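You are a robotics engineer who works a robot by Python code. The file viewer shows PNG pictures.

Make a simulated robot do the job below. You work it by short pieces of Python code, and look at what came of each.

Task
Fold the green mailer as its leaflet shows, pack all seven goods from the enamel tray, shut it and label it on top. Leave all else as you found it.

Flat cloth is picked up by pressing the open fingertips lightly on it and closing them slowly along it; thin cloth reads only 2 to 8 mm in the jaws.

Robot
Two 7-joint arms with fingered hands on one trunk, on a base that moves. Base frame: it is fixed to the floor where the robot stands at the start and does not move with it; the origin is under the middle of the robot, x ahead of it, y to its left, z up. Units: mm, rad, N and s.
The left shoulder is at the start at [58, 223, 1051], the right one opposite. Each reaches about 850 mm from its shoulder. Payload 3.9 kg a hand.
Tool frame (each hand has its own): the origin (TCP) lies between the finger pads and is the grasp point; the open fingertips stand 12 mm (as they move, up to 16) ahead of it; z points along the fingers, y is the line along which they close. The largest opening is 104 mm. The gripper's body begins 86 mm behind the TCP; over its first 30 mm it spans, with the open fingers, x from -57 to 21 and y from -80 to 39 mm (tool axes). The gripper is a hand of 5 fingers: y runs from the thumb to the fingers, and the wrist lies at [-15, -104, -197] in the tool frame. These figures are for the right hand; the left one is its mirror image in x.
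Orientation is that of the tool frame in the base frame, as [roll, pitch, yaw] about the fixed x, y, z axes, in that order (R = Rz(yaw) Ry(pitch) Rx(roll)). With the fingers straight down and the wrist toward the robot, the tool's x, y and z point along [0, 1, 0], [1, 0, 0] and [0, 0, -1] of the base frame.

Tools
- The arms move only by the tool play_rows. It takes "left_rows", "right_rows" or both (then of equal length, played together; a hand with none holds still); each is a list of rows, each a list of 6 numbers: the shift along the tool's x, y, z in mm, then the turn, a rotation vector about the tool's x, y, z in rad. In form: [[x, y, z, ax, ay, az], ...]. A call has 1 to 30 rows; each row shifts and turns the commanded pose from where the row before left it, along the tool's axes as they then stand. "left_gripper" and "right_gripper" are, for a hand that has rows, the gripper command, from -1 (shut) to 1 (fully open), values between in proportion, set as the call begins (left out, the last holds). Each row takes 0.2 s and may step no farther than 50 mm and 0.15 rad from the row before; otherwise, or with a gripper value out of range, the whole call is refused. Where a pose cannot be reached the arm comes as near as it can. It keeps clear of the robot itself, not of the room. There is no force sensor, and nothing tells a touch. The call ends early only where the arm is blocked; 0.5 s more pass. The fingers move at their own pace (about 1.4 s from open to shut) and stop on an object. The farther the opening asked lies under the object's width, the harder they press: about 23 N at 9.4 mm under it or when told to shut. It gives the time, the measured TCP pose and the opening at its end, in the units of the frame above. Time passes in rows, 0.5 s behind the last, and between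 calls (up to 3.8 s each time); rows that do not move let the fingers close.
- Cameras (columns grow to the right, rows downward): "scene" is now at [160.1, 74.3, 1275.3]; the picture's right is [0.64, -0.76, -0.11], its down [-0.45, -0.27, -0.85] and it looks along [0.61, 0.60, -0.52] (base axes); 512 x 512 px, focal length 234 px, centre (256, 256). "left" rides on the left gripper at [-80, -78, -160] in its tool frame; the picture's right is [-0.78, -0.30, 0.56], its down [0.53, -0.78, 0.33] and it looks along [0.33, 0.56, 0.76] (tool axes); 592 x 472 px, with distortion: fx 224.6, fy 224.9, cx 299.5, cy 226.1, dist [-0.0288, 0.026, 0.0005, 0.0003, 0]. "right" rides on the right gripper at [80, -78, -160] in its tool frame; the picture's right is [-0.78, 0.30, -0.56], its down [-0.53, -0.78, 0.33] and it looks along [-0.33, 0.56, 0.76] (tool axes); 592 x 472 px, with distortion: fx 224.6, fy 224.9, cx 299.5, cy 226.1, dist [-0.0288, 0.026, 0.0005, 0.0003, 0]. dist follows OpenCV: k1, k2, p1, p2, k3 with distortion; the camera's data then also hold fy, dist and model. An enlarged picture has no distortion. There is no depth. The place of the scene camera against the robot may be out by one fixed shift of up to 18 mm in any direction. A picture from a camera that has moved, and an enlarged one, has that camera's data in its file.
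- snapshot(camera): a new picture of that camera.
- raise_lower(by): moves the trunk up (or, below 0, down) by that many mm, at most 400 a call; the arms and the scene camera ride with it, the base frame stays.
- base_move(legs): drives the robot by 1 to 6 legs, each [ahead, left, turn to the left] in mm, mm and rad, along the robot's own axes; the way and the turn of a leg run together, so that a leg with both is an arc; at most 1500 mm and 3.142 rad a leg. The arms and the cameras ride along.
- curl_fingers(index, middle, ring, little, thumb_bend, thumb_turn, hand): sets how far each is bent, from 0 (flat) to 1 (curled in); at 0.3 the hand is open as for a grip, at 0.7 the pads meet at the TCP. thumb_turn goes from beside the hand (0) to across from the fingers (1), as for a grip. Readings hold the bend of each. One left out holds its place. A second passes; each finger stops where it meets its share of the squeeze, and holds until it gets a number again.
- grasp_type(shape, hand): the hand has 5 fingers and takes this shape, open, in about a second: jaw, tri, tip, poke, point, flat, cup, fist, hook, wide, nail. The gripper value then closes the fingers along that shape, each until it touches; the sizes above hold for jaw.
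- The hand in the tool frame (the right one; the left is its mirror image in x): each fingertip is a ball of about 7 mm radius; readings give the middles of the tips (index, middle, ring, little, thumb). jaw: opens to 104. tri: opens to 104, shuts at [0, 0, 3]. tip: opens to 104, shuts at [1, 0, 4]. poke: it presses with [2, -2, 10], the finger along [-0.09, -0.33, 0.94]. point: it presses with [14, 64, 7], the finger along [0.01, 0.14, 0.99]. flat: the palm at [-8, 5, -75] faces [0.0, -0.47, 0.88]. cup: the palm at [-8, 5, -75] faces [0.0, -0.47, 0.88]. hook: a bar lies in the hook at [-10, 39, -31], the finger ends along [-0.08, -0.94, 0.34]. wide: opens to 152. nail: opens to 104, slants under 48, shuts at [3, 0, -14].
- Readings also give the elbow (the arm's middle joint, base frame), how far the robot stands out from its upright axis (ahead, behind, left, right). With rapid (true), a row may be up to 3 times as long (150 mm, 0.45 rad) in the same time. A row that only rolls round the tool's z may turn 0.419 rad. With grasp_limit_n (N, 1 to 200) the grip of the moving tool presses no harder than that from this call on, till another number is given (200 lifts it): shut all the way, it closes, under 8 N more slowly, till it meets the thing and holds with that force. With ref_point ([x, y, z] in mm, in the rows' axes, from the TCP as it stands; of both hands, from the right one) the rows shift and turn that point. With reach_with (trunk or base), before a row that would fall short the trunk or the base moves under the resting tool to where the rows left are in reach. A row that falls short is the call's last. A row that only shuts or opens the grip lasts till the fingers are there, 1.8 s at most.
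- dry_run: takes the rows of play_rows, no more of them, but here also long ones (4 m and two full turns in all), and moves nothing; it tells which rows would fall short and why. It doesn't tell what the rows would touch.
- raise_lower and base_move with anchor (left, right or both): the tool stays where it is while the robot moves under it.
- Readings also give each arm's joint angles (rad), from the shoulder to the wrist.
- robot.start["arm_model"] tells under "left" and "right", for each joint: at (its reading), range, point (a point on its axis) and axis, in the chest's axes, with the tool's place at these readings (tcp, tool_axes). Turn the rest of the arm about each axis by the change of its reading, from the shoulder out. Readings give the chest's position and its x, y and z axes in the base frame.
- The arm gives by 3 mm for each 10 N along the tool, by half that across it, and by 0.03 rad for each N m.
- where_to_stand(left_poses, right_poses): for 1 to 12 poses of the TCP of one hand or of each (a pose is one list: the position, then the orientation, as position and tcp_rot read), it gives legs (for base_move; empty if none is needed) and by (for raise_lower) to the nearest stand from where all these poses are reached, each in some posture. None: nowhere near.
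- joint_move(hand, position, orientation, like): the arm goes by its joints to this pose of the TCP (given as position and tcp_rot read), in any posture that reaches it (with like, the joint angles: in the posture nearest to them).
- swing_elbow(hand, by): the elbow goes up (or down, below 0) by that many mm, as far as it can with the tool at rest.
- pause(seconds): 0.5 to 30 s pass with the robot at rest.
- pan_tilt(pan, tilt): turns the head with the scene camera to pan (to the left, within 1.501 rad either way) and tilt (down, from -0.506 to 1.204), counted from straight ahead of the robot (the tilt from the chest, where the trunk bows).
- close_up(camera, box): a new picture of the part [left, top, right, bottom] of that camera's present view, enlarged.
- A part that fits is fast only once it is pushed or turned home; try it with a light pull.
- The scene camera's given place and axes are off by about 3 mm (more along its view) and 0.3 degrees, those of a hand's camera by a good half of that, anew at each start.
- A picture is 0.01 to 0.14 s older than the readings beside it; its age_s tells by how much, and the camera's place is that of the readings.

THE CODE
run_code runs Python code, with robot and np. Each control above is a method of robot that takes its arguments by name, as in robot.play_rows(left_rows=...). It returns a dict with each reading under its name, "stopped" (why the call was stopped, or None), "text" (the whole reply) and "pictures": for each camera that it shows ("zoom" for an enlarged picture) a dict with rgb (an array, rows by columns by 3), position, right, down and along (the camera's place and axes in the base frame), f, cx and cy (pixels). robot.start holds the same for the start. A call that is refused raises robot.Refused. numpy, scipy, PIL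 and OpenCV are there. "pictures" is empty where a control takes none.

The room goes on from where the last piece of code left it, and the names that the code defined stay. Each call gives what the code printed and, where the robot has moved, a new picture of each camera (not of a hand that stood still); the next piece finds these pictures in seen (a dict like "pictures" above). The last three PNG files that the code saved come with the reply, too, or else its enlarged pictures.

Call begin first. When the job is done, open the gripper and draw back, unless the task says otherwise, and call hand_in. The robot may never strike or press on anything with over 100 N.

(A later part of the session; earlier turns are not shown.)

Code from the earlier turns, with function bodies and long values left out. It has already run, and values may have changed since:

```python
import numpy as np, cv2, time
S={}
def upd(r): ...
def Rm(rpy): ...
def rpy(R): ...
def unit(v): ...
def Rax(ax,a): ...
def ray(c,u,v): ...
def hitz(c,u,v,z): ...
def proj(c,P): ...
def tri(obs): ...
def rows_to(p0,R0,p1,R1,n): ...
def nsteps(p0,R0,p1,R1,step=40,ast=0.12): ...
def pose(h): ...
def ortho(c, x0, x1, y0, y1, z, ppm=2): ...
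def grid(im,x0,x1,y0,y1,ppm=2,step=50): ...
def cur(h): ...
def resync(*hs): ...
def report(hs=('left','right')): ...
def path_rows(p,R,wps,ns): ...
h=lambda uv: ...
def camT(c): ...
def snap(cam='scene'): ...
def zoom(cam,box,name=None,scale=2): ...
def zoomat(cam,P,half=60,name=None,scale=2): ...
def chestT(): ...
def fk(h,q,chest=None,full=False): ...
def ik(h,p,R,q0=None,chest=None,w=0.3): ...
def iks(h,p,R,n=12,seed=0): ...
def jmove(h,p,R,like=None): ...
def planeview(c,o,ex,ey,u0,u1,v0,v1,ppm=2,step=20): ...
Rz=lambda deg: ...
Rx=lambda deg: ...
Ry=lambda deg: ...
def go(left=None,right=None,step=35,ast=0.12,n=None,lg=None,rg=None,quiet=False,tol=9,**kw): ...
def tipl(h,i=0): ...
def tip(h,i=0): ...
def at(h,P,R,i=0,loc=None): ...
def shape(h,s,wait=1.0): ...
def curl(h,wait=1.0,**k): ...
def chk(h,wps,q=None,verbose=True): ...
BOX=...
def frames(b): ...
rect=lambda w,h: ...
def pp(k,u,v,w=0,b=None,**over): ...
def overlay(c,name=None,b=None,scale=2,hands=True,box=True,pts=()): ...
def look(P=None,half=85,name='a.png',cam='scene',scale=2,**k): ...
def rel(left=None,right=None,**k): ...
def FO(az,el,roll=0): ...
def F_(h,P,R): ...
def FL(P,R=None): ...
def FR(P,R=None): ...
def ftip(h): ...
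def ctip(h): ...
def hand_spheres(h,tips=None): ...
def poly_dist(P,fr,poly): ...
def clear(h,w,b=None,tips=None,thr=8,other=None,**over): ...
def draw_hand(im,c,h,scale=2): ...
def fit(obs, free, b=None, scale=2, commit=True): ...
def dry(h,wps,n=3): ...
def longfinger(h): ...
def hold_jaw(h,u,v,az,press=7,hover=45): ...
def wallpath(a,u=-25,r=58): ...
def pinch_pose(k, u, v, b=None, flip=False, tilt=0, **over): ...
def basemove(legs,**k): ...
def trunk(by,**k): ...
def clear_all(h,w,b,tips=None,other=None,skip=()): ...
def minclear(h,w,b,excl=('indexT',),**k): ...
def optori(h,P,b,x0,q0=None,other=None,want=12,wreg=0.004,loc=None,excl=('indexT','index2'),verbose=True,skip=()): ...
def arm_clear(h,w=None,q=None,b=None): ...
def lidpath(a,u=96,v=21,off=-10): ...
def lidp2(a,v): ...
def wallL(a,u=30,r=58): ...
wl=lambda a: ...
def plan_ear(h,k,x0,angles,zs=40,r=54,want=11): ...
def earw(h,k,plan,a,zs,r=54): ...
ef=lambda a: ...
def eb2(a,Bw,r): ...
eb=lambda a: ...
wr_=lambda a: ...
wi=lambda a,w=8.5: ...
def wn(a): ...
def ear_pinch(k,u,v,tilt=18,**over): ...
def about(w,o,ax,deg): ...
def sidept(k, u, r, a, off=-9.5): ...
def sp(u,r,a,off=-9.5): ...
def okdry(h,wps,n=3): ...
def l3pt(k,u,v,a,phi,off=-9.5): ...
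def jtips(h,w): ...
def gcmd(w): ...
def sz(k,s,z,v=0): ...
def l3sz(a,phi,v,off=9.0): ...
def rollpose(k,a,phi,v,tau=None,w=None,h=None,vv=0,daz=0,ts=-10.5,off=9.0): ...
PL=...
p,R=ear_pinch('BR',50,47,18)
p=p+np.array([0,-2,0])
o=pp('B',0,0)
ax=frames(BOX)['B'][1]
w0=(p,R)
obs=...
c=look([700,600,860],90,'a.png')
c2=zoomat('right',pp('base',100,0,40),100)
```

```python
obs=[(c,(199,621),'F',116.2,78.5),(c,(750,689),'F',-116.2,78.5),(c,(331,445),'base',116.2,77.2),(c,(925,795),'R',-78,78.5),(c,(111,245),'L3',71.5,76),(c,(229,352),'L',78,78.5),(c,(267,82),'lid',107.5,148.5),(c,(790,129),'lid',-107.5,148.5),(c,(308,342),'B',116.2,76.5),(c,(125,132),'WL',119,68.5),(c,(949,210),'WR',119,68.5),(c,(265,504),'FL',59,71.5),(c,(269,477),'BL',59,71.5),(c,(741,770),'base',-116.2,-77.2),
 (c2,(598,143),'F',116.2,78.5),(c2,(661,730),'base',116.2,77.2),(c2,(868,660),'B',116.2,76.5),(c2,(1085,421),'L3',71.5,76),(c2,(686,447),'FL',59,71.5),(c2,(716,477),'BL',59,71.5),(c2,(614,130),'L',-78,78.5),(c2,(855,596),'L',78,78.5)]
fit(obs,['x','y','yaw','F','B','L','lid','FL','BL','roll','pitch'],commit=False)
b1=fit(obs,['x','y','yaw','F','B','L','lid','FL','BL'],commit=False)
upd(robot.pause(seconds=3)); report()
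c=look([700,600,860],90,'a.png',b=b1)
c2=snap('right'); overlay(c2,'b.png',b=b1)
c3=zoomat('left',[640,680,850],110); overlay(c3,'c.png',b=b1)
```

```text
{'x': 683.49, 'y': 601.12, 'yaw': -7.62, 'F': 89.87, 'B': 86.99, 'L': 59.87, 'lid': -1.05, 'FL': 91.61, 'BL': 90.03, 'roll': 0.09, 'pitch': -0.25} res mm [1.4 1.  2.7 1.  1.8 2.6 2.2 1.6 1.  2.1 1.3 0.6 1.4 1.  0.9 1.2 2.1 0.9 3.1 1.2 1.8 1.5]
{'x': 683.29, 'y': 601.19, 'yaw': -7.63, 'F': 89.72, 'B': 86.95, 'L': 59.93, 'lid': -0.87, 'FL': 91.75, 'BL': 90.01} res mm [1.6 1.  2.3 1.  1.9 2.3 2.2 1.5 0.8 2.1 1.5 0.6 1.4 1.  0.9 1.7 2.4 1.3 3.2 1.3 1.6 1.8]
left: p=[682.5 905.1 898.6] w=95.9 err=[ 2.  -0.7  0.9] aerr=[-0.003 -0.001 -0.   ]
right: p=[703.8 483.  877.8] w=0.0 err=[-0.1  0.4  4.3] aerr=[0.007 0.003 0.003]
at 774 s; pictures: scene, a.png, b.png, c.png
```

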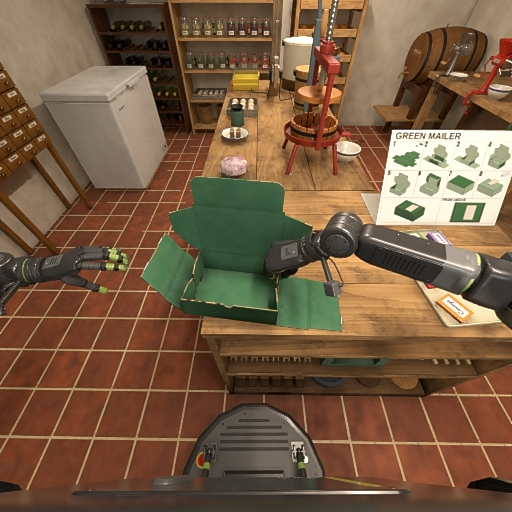

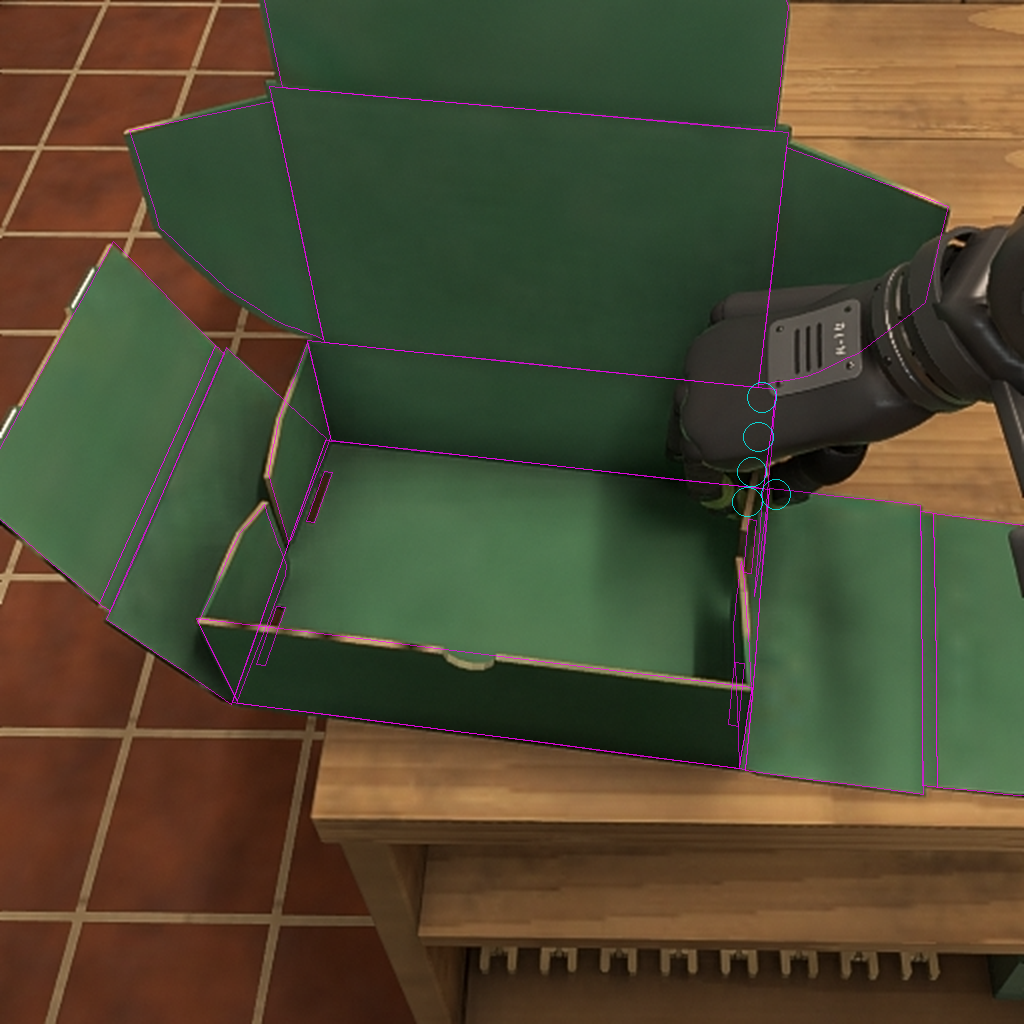

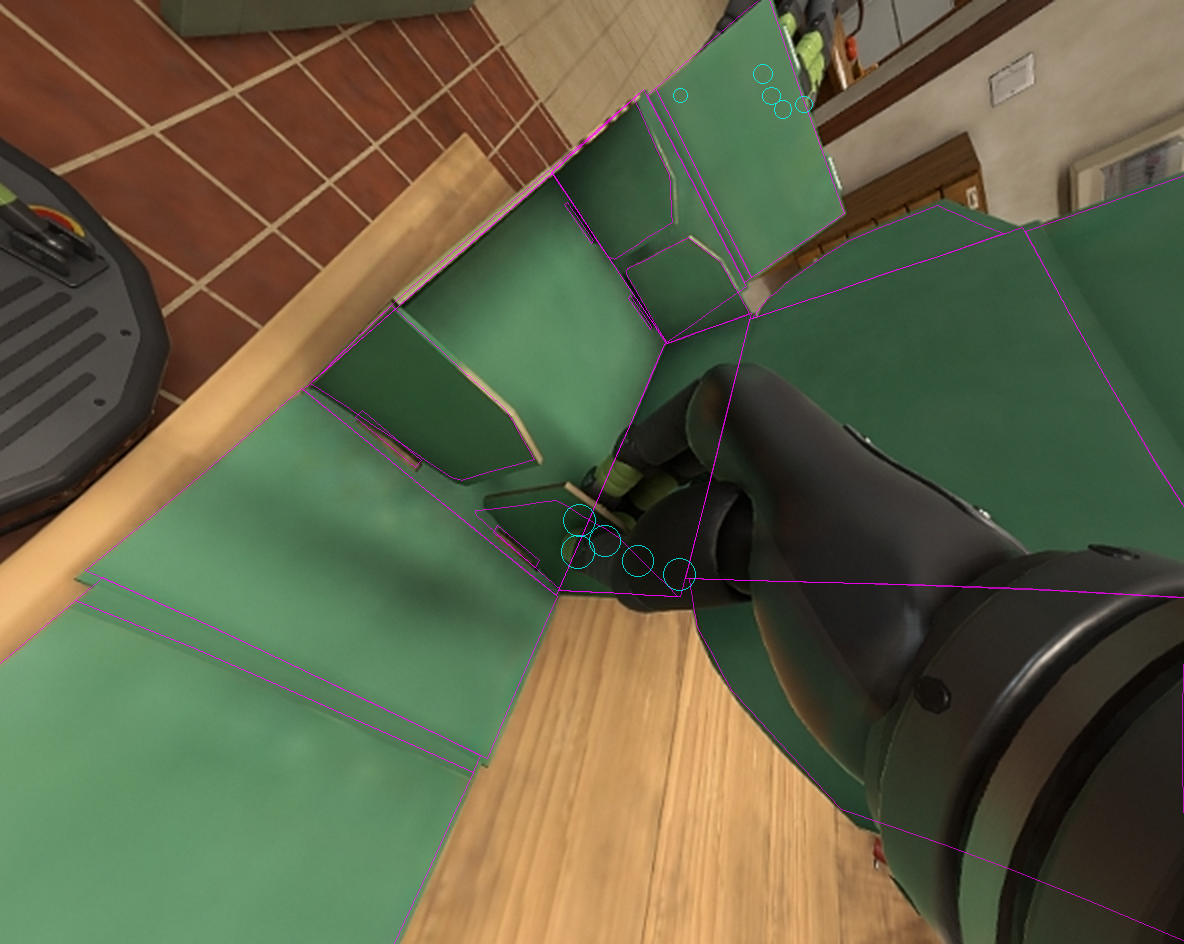

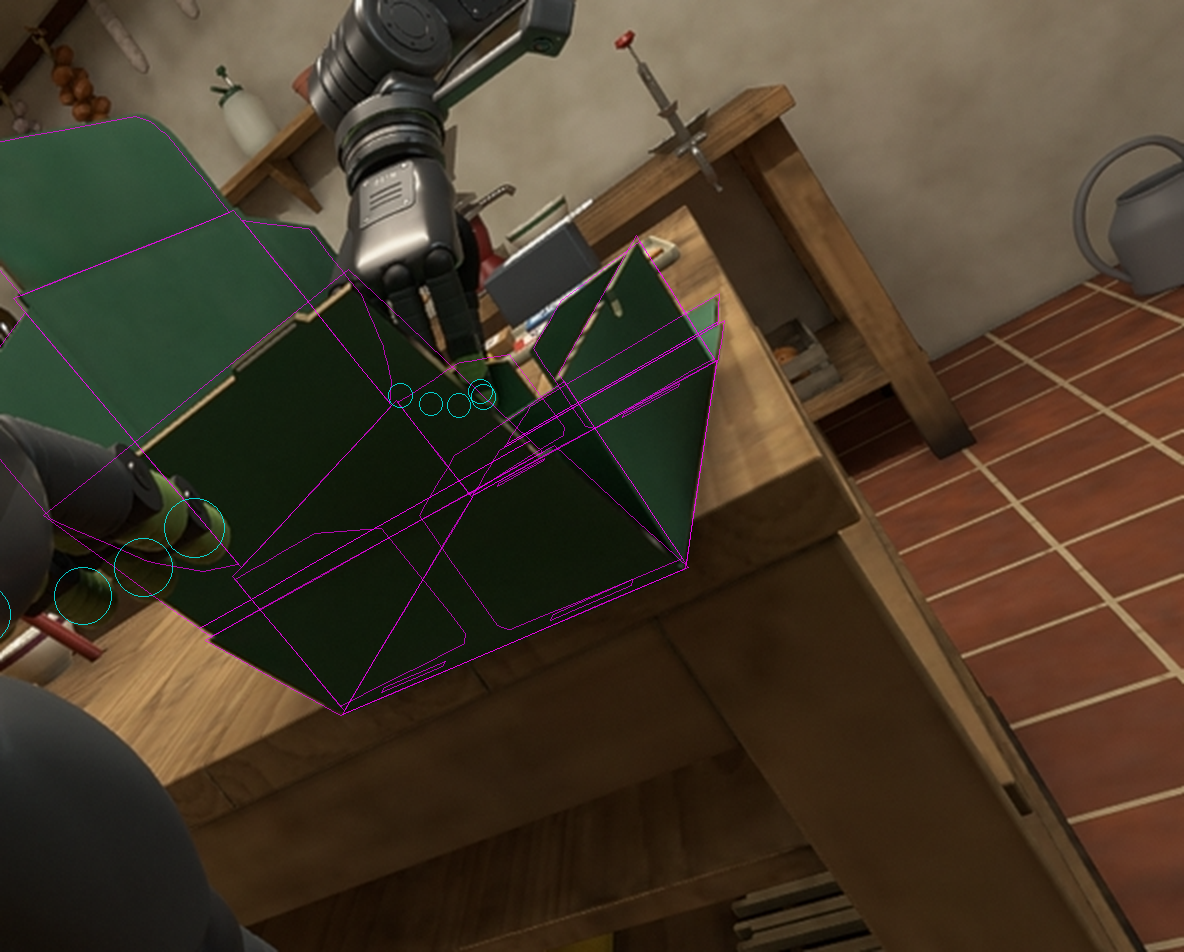

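```python
BOX.update(b1)
W_=[rollpose('L',vv=5,**s_)[0] for s_ in PL[:4]]
okdry('left',W_)
go(left=W_[0],step=20,quiet=True)
go(left=W_[1:],step=10)
bb=dict(BOX,L=90,L2=13,L3=13)
c=look([700,640,880],90,'a.png',b=bb)
c2=zoomat('right',pp('base',100,0,60),100); overlay(c2,'b.png',b=bb)
```

```text
left: p=[705.1 750.6 928.4] w=98.1 err=[ 1. -1.  1.] aerr=[-0.002  0.001 -0.   ]
at 781 s; pictures: scene, left, a.png, b.png
```

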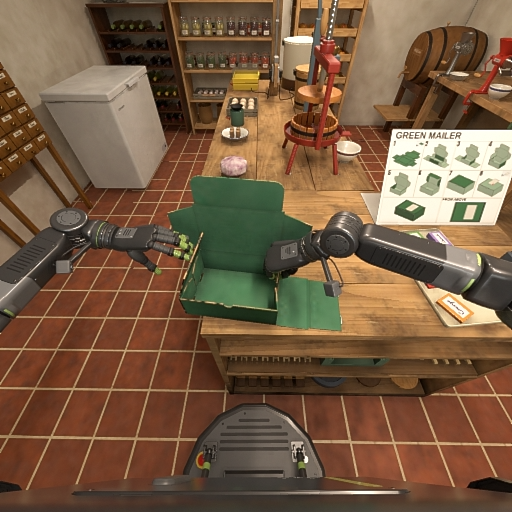

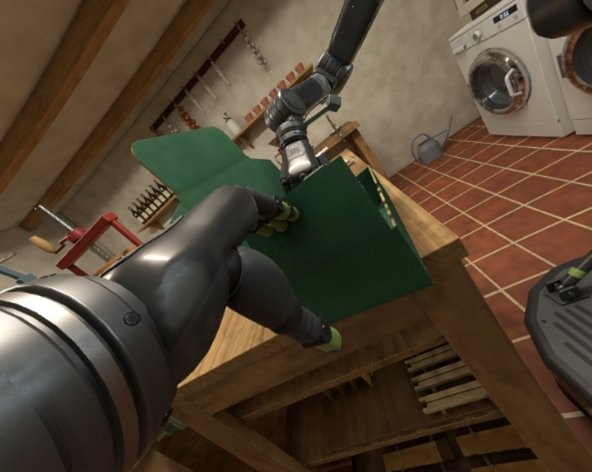

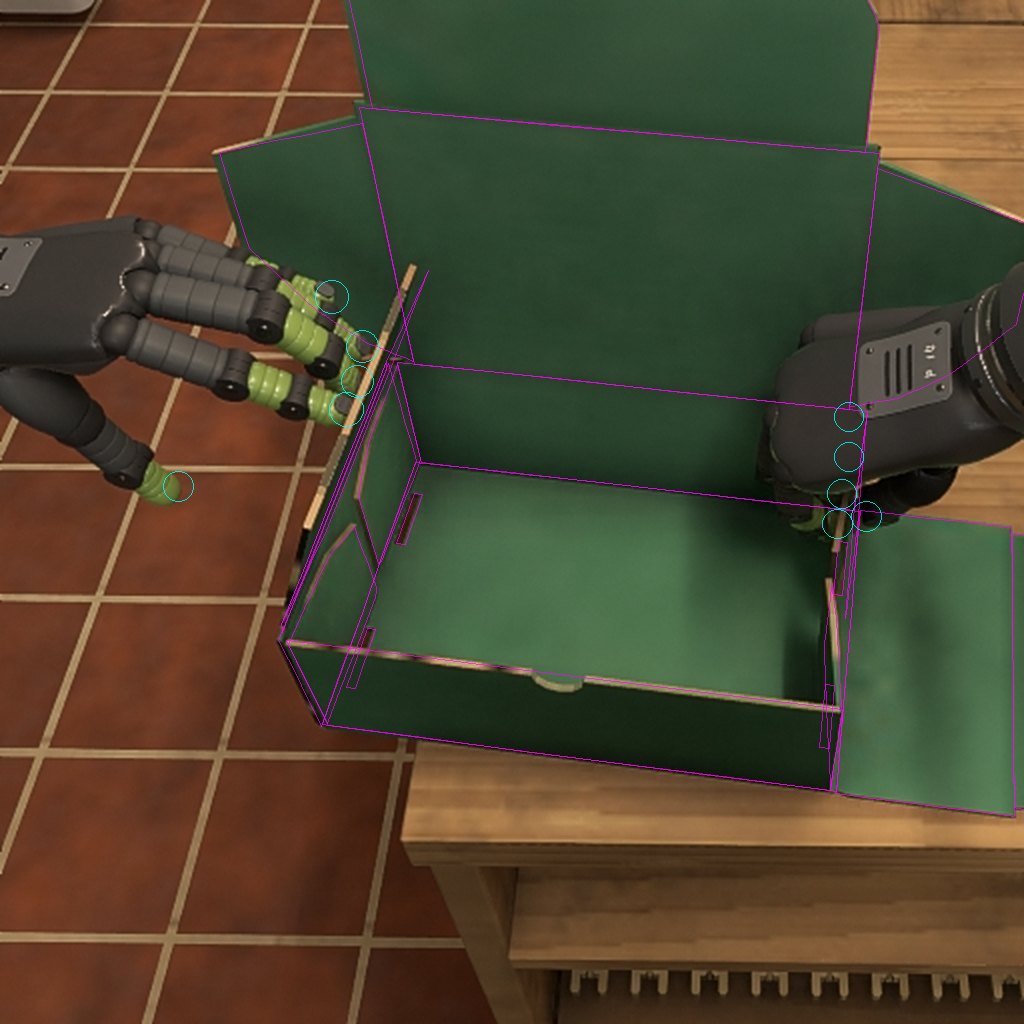

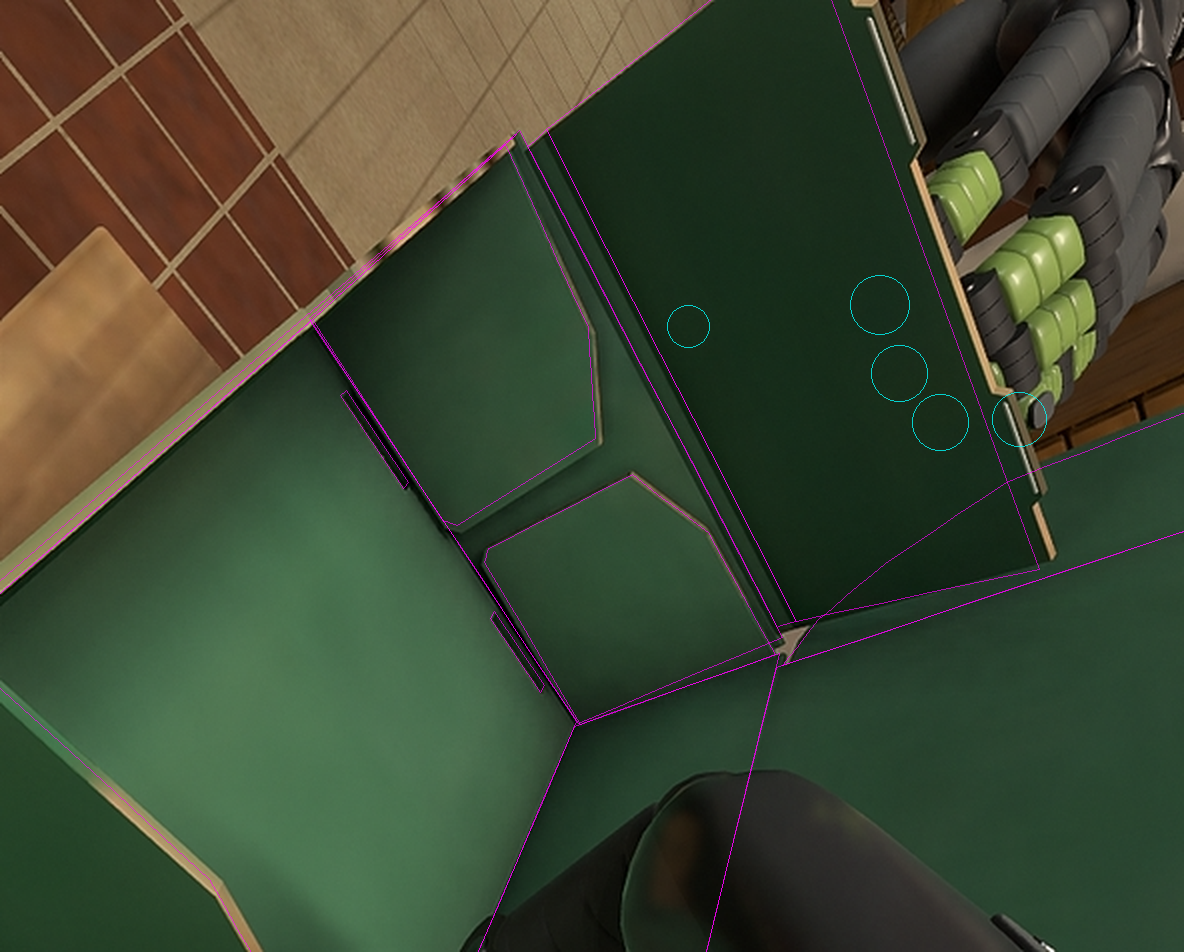

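```python
def rollstep(k,s_,vv=5,step=6,n=3,**kw):
    hand='left' if k=='L' else 'right'
    w_,ww,tau,f=rollpose(k,vv=vv,**s_)
    go(**{hand:w_,hand[0]+'g':gcmd(ww)},step=step,n=n,quiet=True,**kw)
    print(s_['phi'],'w cmd %.0f read %.1f'%(ww,S[hand+'_gripper_width']),'err',(pose(hand)[0]-w_[0]).round(1))
for s_ in PL[4:8]: rollstep('L',s_)
bb=dict(BOX,L=90,L2=45,L3=45)
c=look([700,640,880],80,'a.png',b=bb)
c2=zoomat('right',pp('base',100,0,60),100); overlay(c2,'b.png',b=bb)
c3=zoomat('left',pp('base',119,0,60),100); overlay(c3,'c.png',b=bb)
```

```text
45 w cmd 80 read 79.2 err [-0.9 -0.3  1.7]
60 w cmd 60 read 49.7 err [-0.3 -0.6  0.6]
75 w cmd 55 read 56.1 err [ 0.5 -1.   2.2]
90 w cmd 49 read 48.5 err [ 1.2 -0.5  0.2]
at 786 s; pictures: scene, left, a.png, b.png, c.png
```

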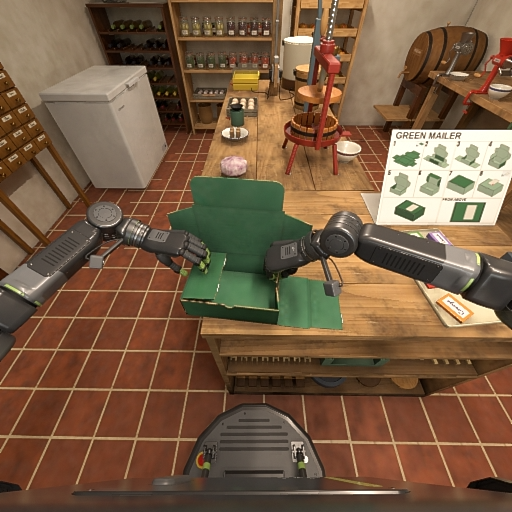

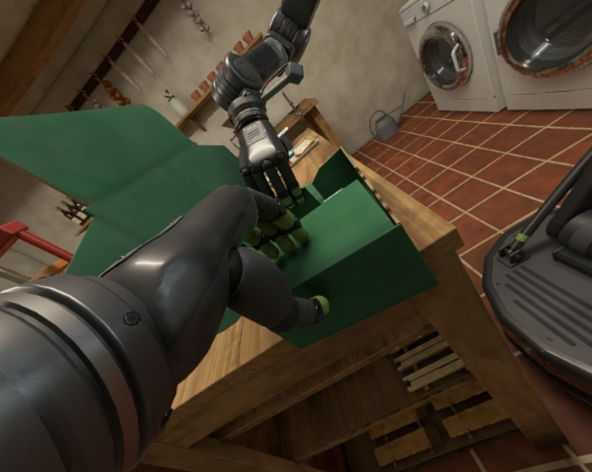

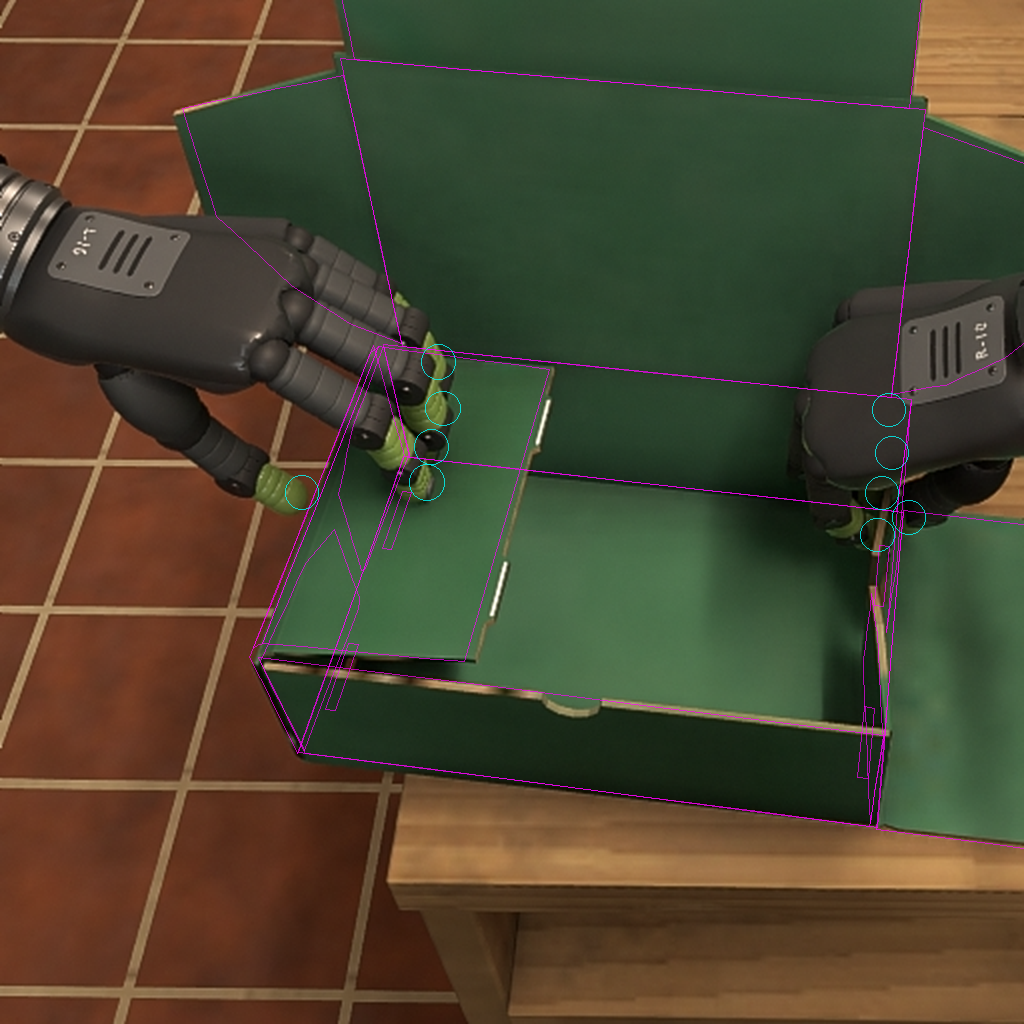

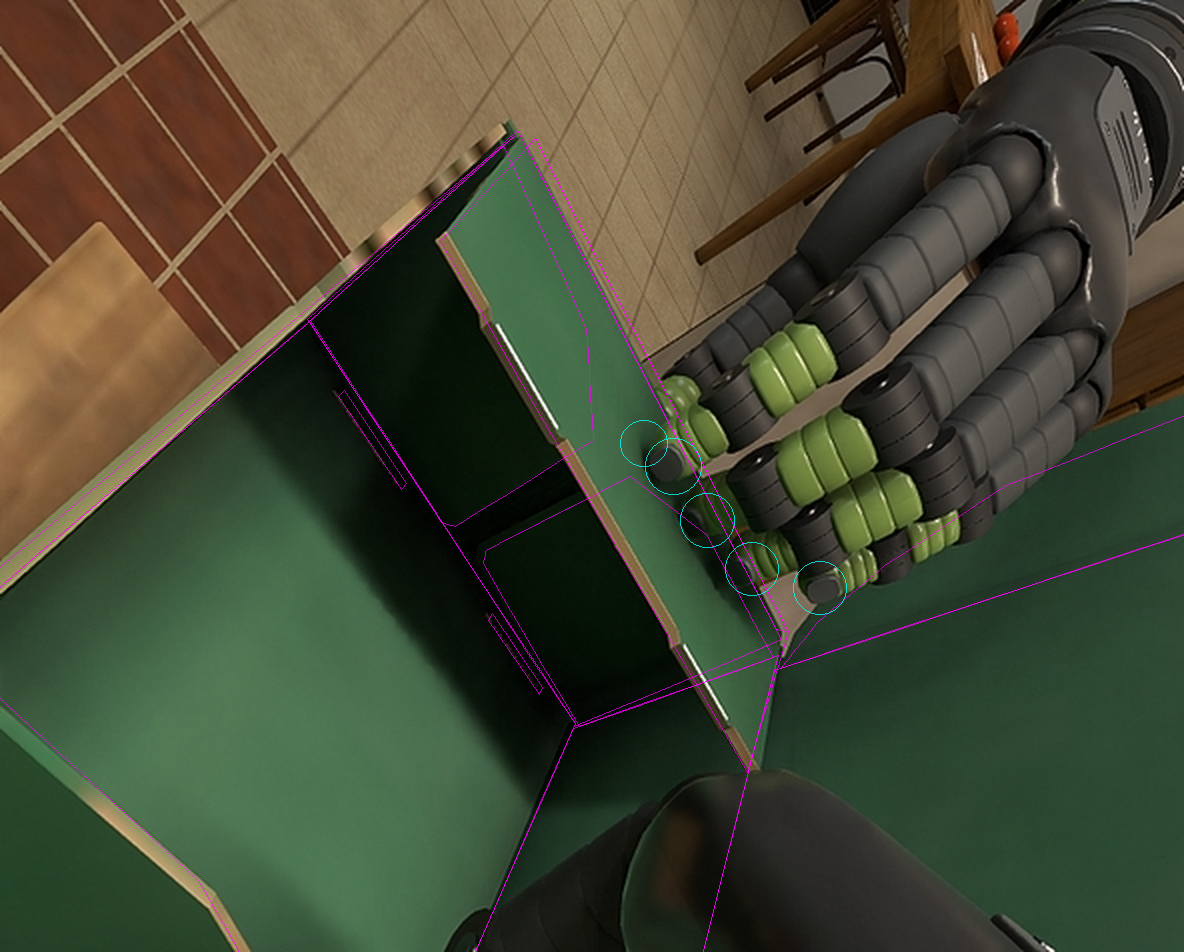

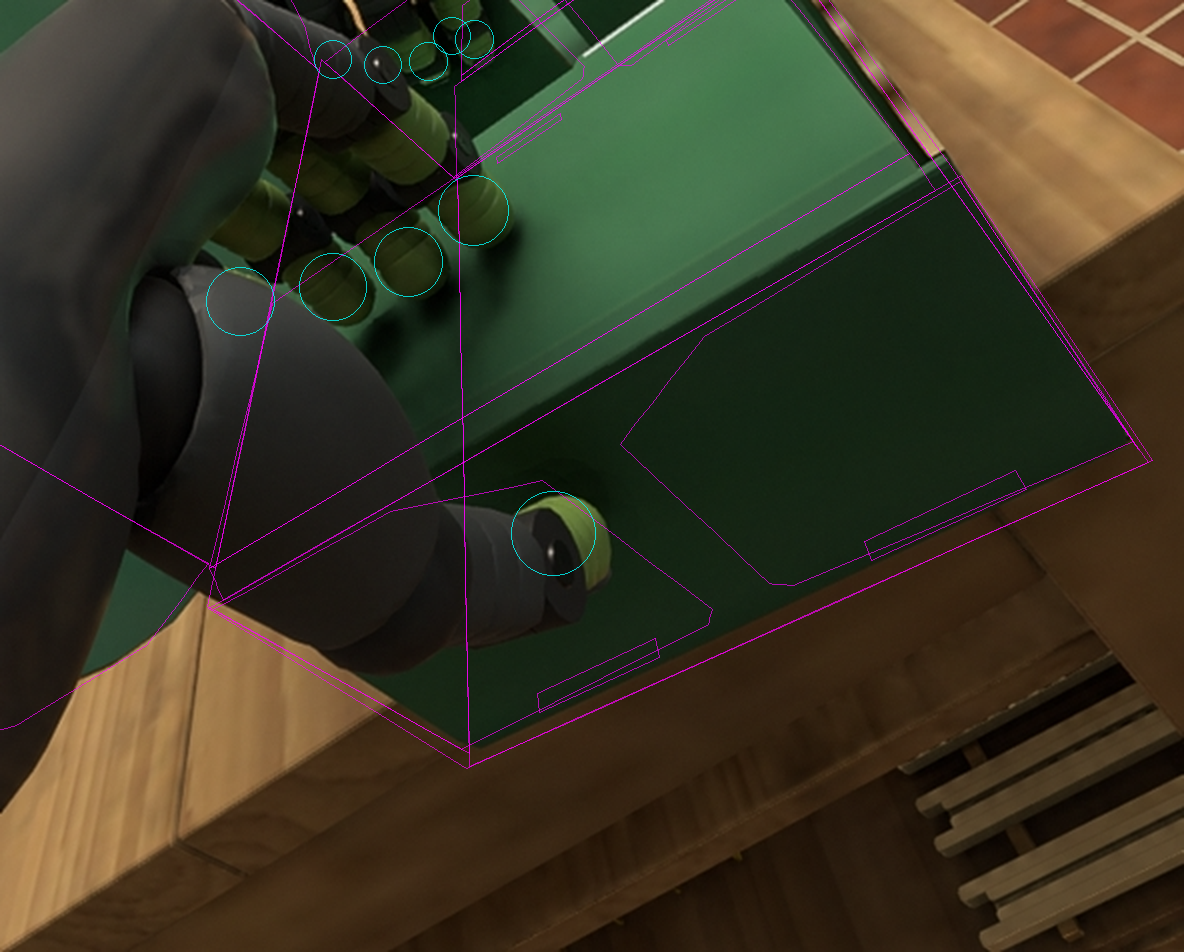

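```python
BOX['y']-=1.5; BOX['yaw']+=0.4; BOX['x']-=0.8
for s_ in PL[8:11]: rollstep('L',dict(s_,ts=-9.0))
bb=dict(BOX,L=90,L2=67,L3=68)
c=look([700,640,880],80,'a.png',b=bb)
c2=zoomat('right',pp('base',100,0,40),100); overlay(c2,'b.png',b=bb)
c3=zoomat('left',pp('base',119,0,50),100); overlay(c3,'c.png',b=bb)
```

```text
105 w cmd 42 read 43.1 err [ 2.  -0.6 -0.6]
120 w cmd 38 read 37.5 err [ 1.1 -1.4  0.1]
135 w cmd 33 read 33.2 err [ 1.6 -1.4  0.6]
at 789 s; pictures: scene, left, a.png, b.png, c.png
```

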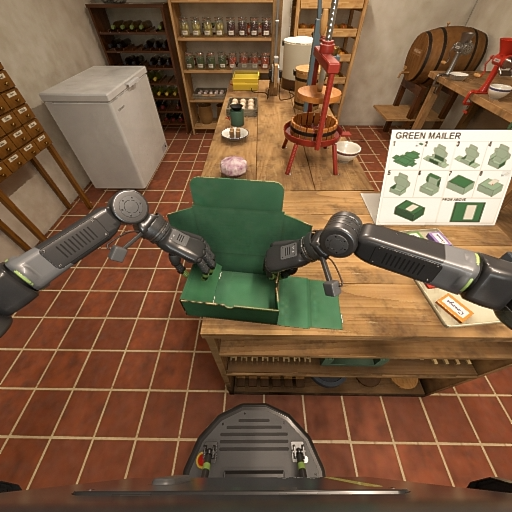

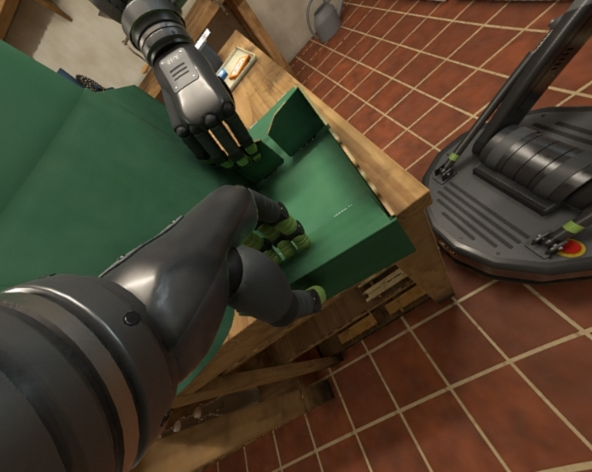

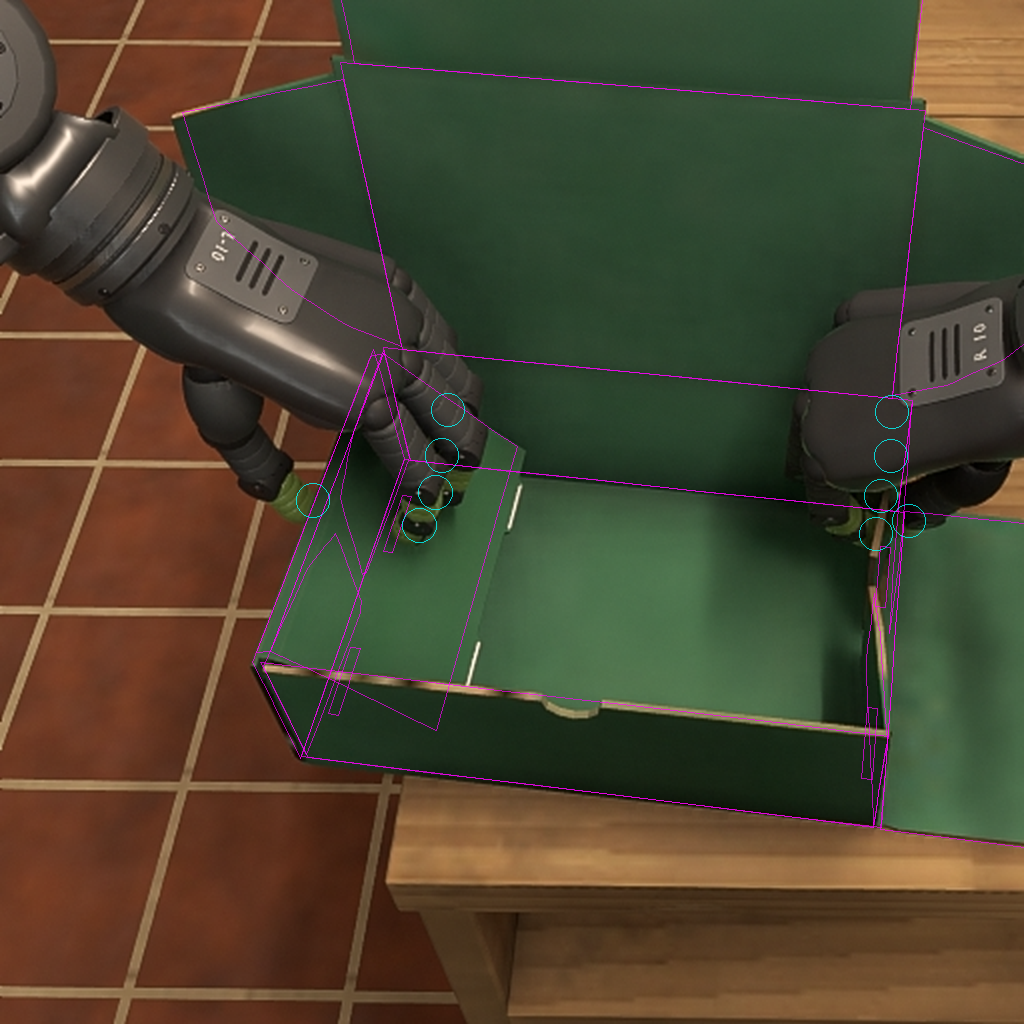

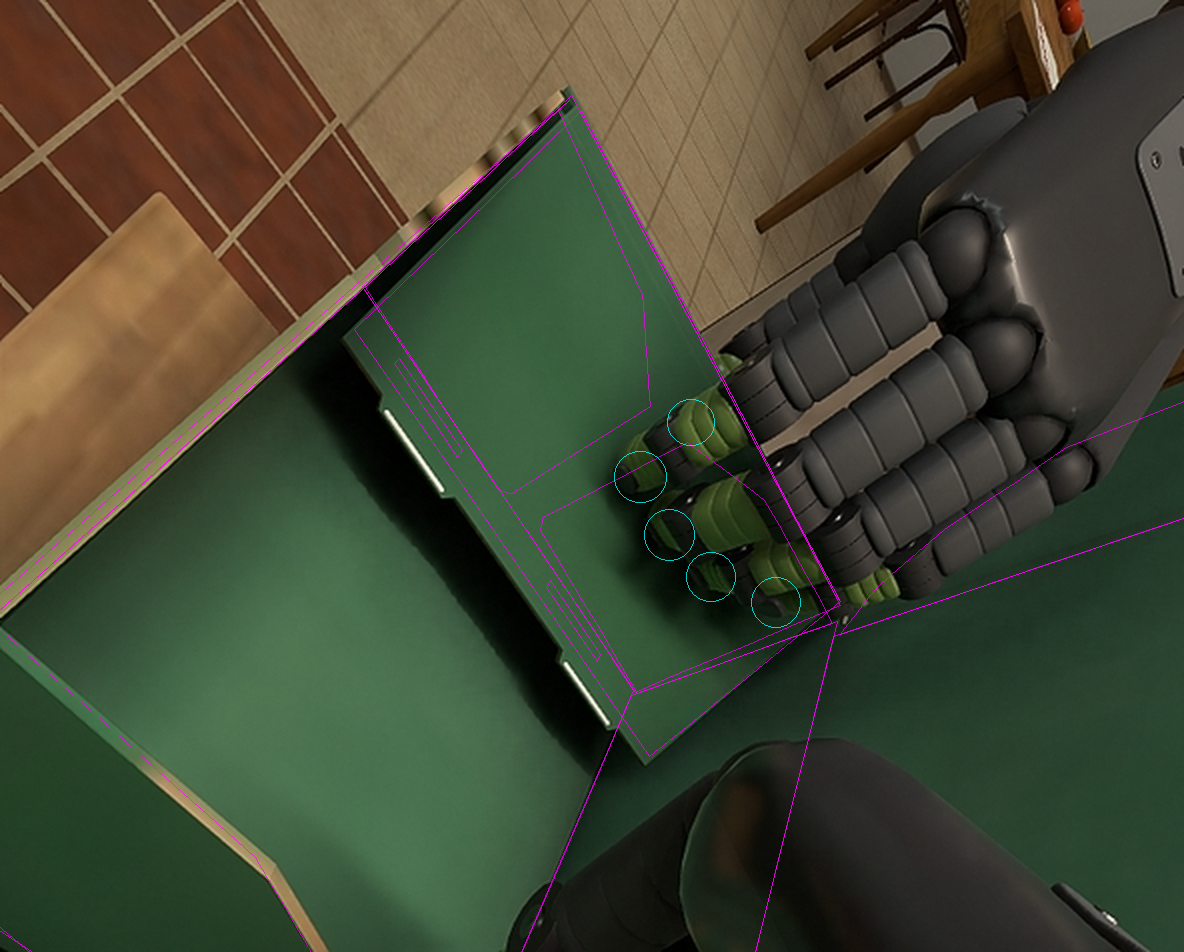

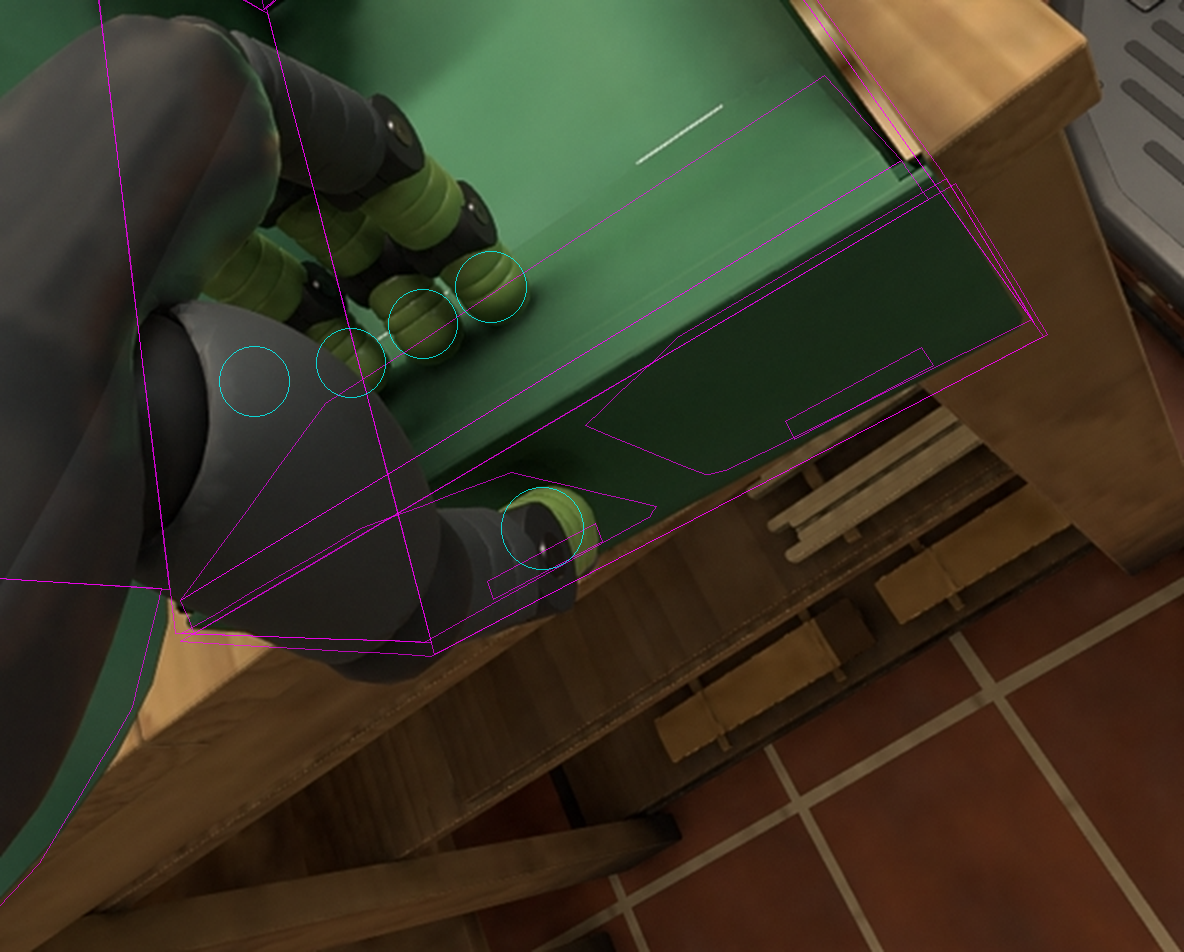

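```python
for s_ in [PL[11],dict(a=90,phi=160,v=38,h=52),dict(a=90,phi=168,v=39,h=48)]: rollstep('L',dict(s_,ts=-9.0),step=4)
bb=dict(BOX,L=90,L2=84,L3=84)
c=look([700,640,880],80,'a.png',b=bb)
c2=zoomat('right',pp('base',105,0,20),70,); overlay(c2,'b.png',b=bb,box=False,hands=False)
c3=zoomat('left',pp('base',119,0,50),100); overlay(c3,'c.png',b=bb)
```

```text
150 w cmd 27 read 27.1 err [ 0.7 -1.9  0.7]
160 w cmd 22 read 25.1 err [ 0.7 -1.6  2.5]
168 w cmd 18 read 19.9 err [ 1.2 -4.1  3.6]
at 793 s; pictures: scene, left, a.png, b.png, c.png
```

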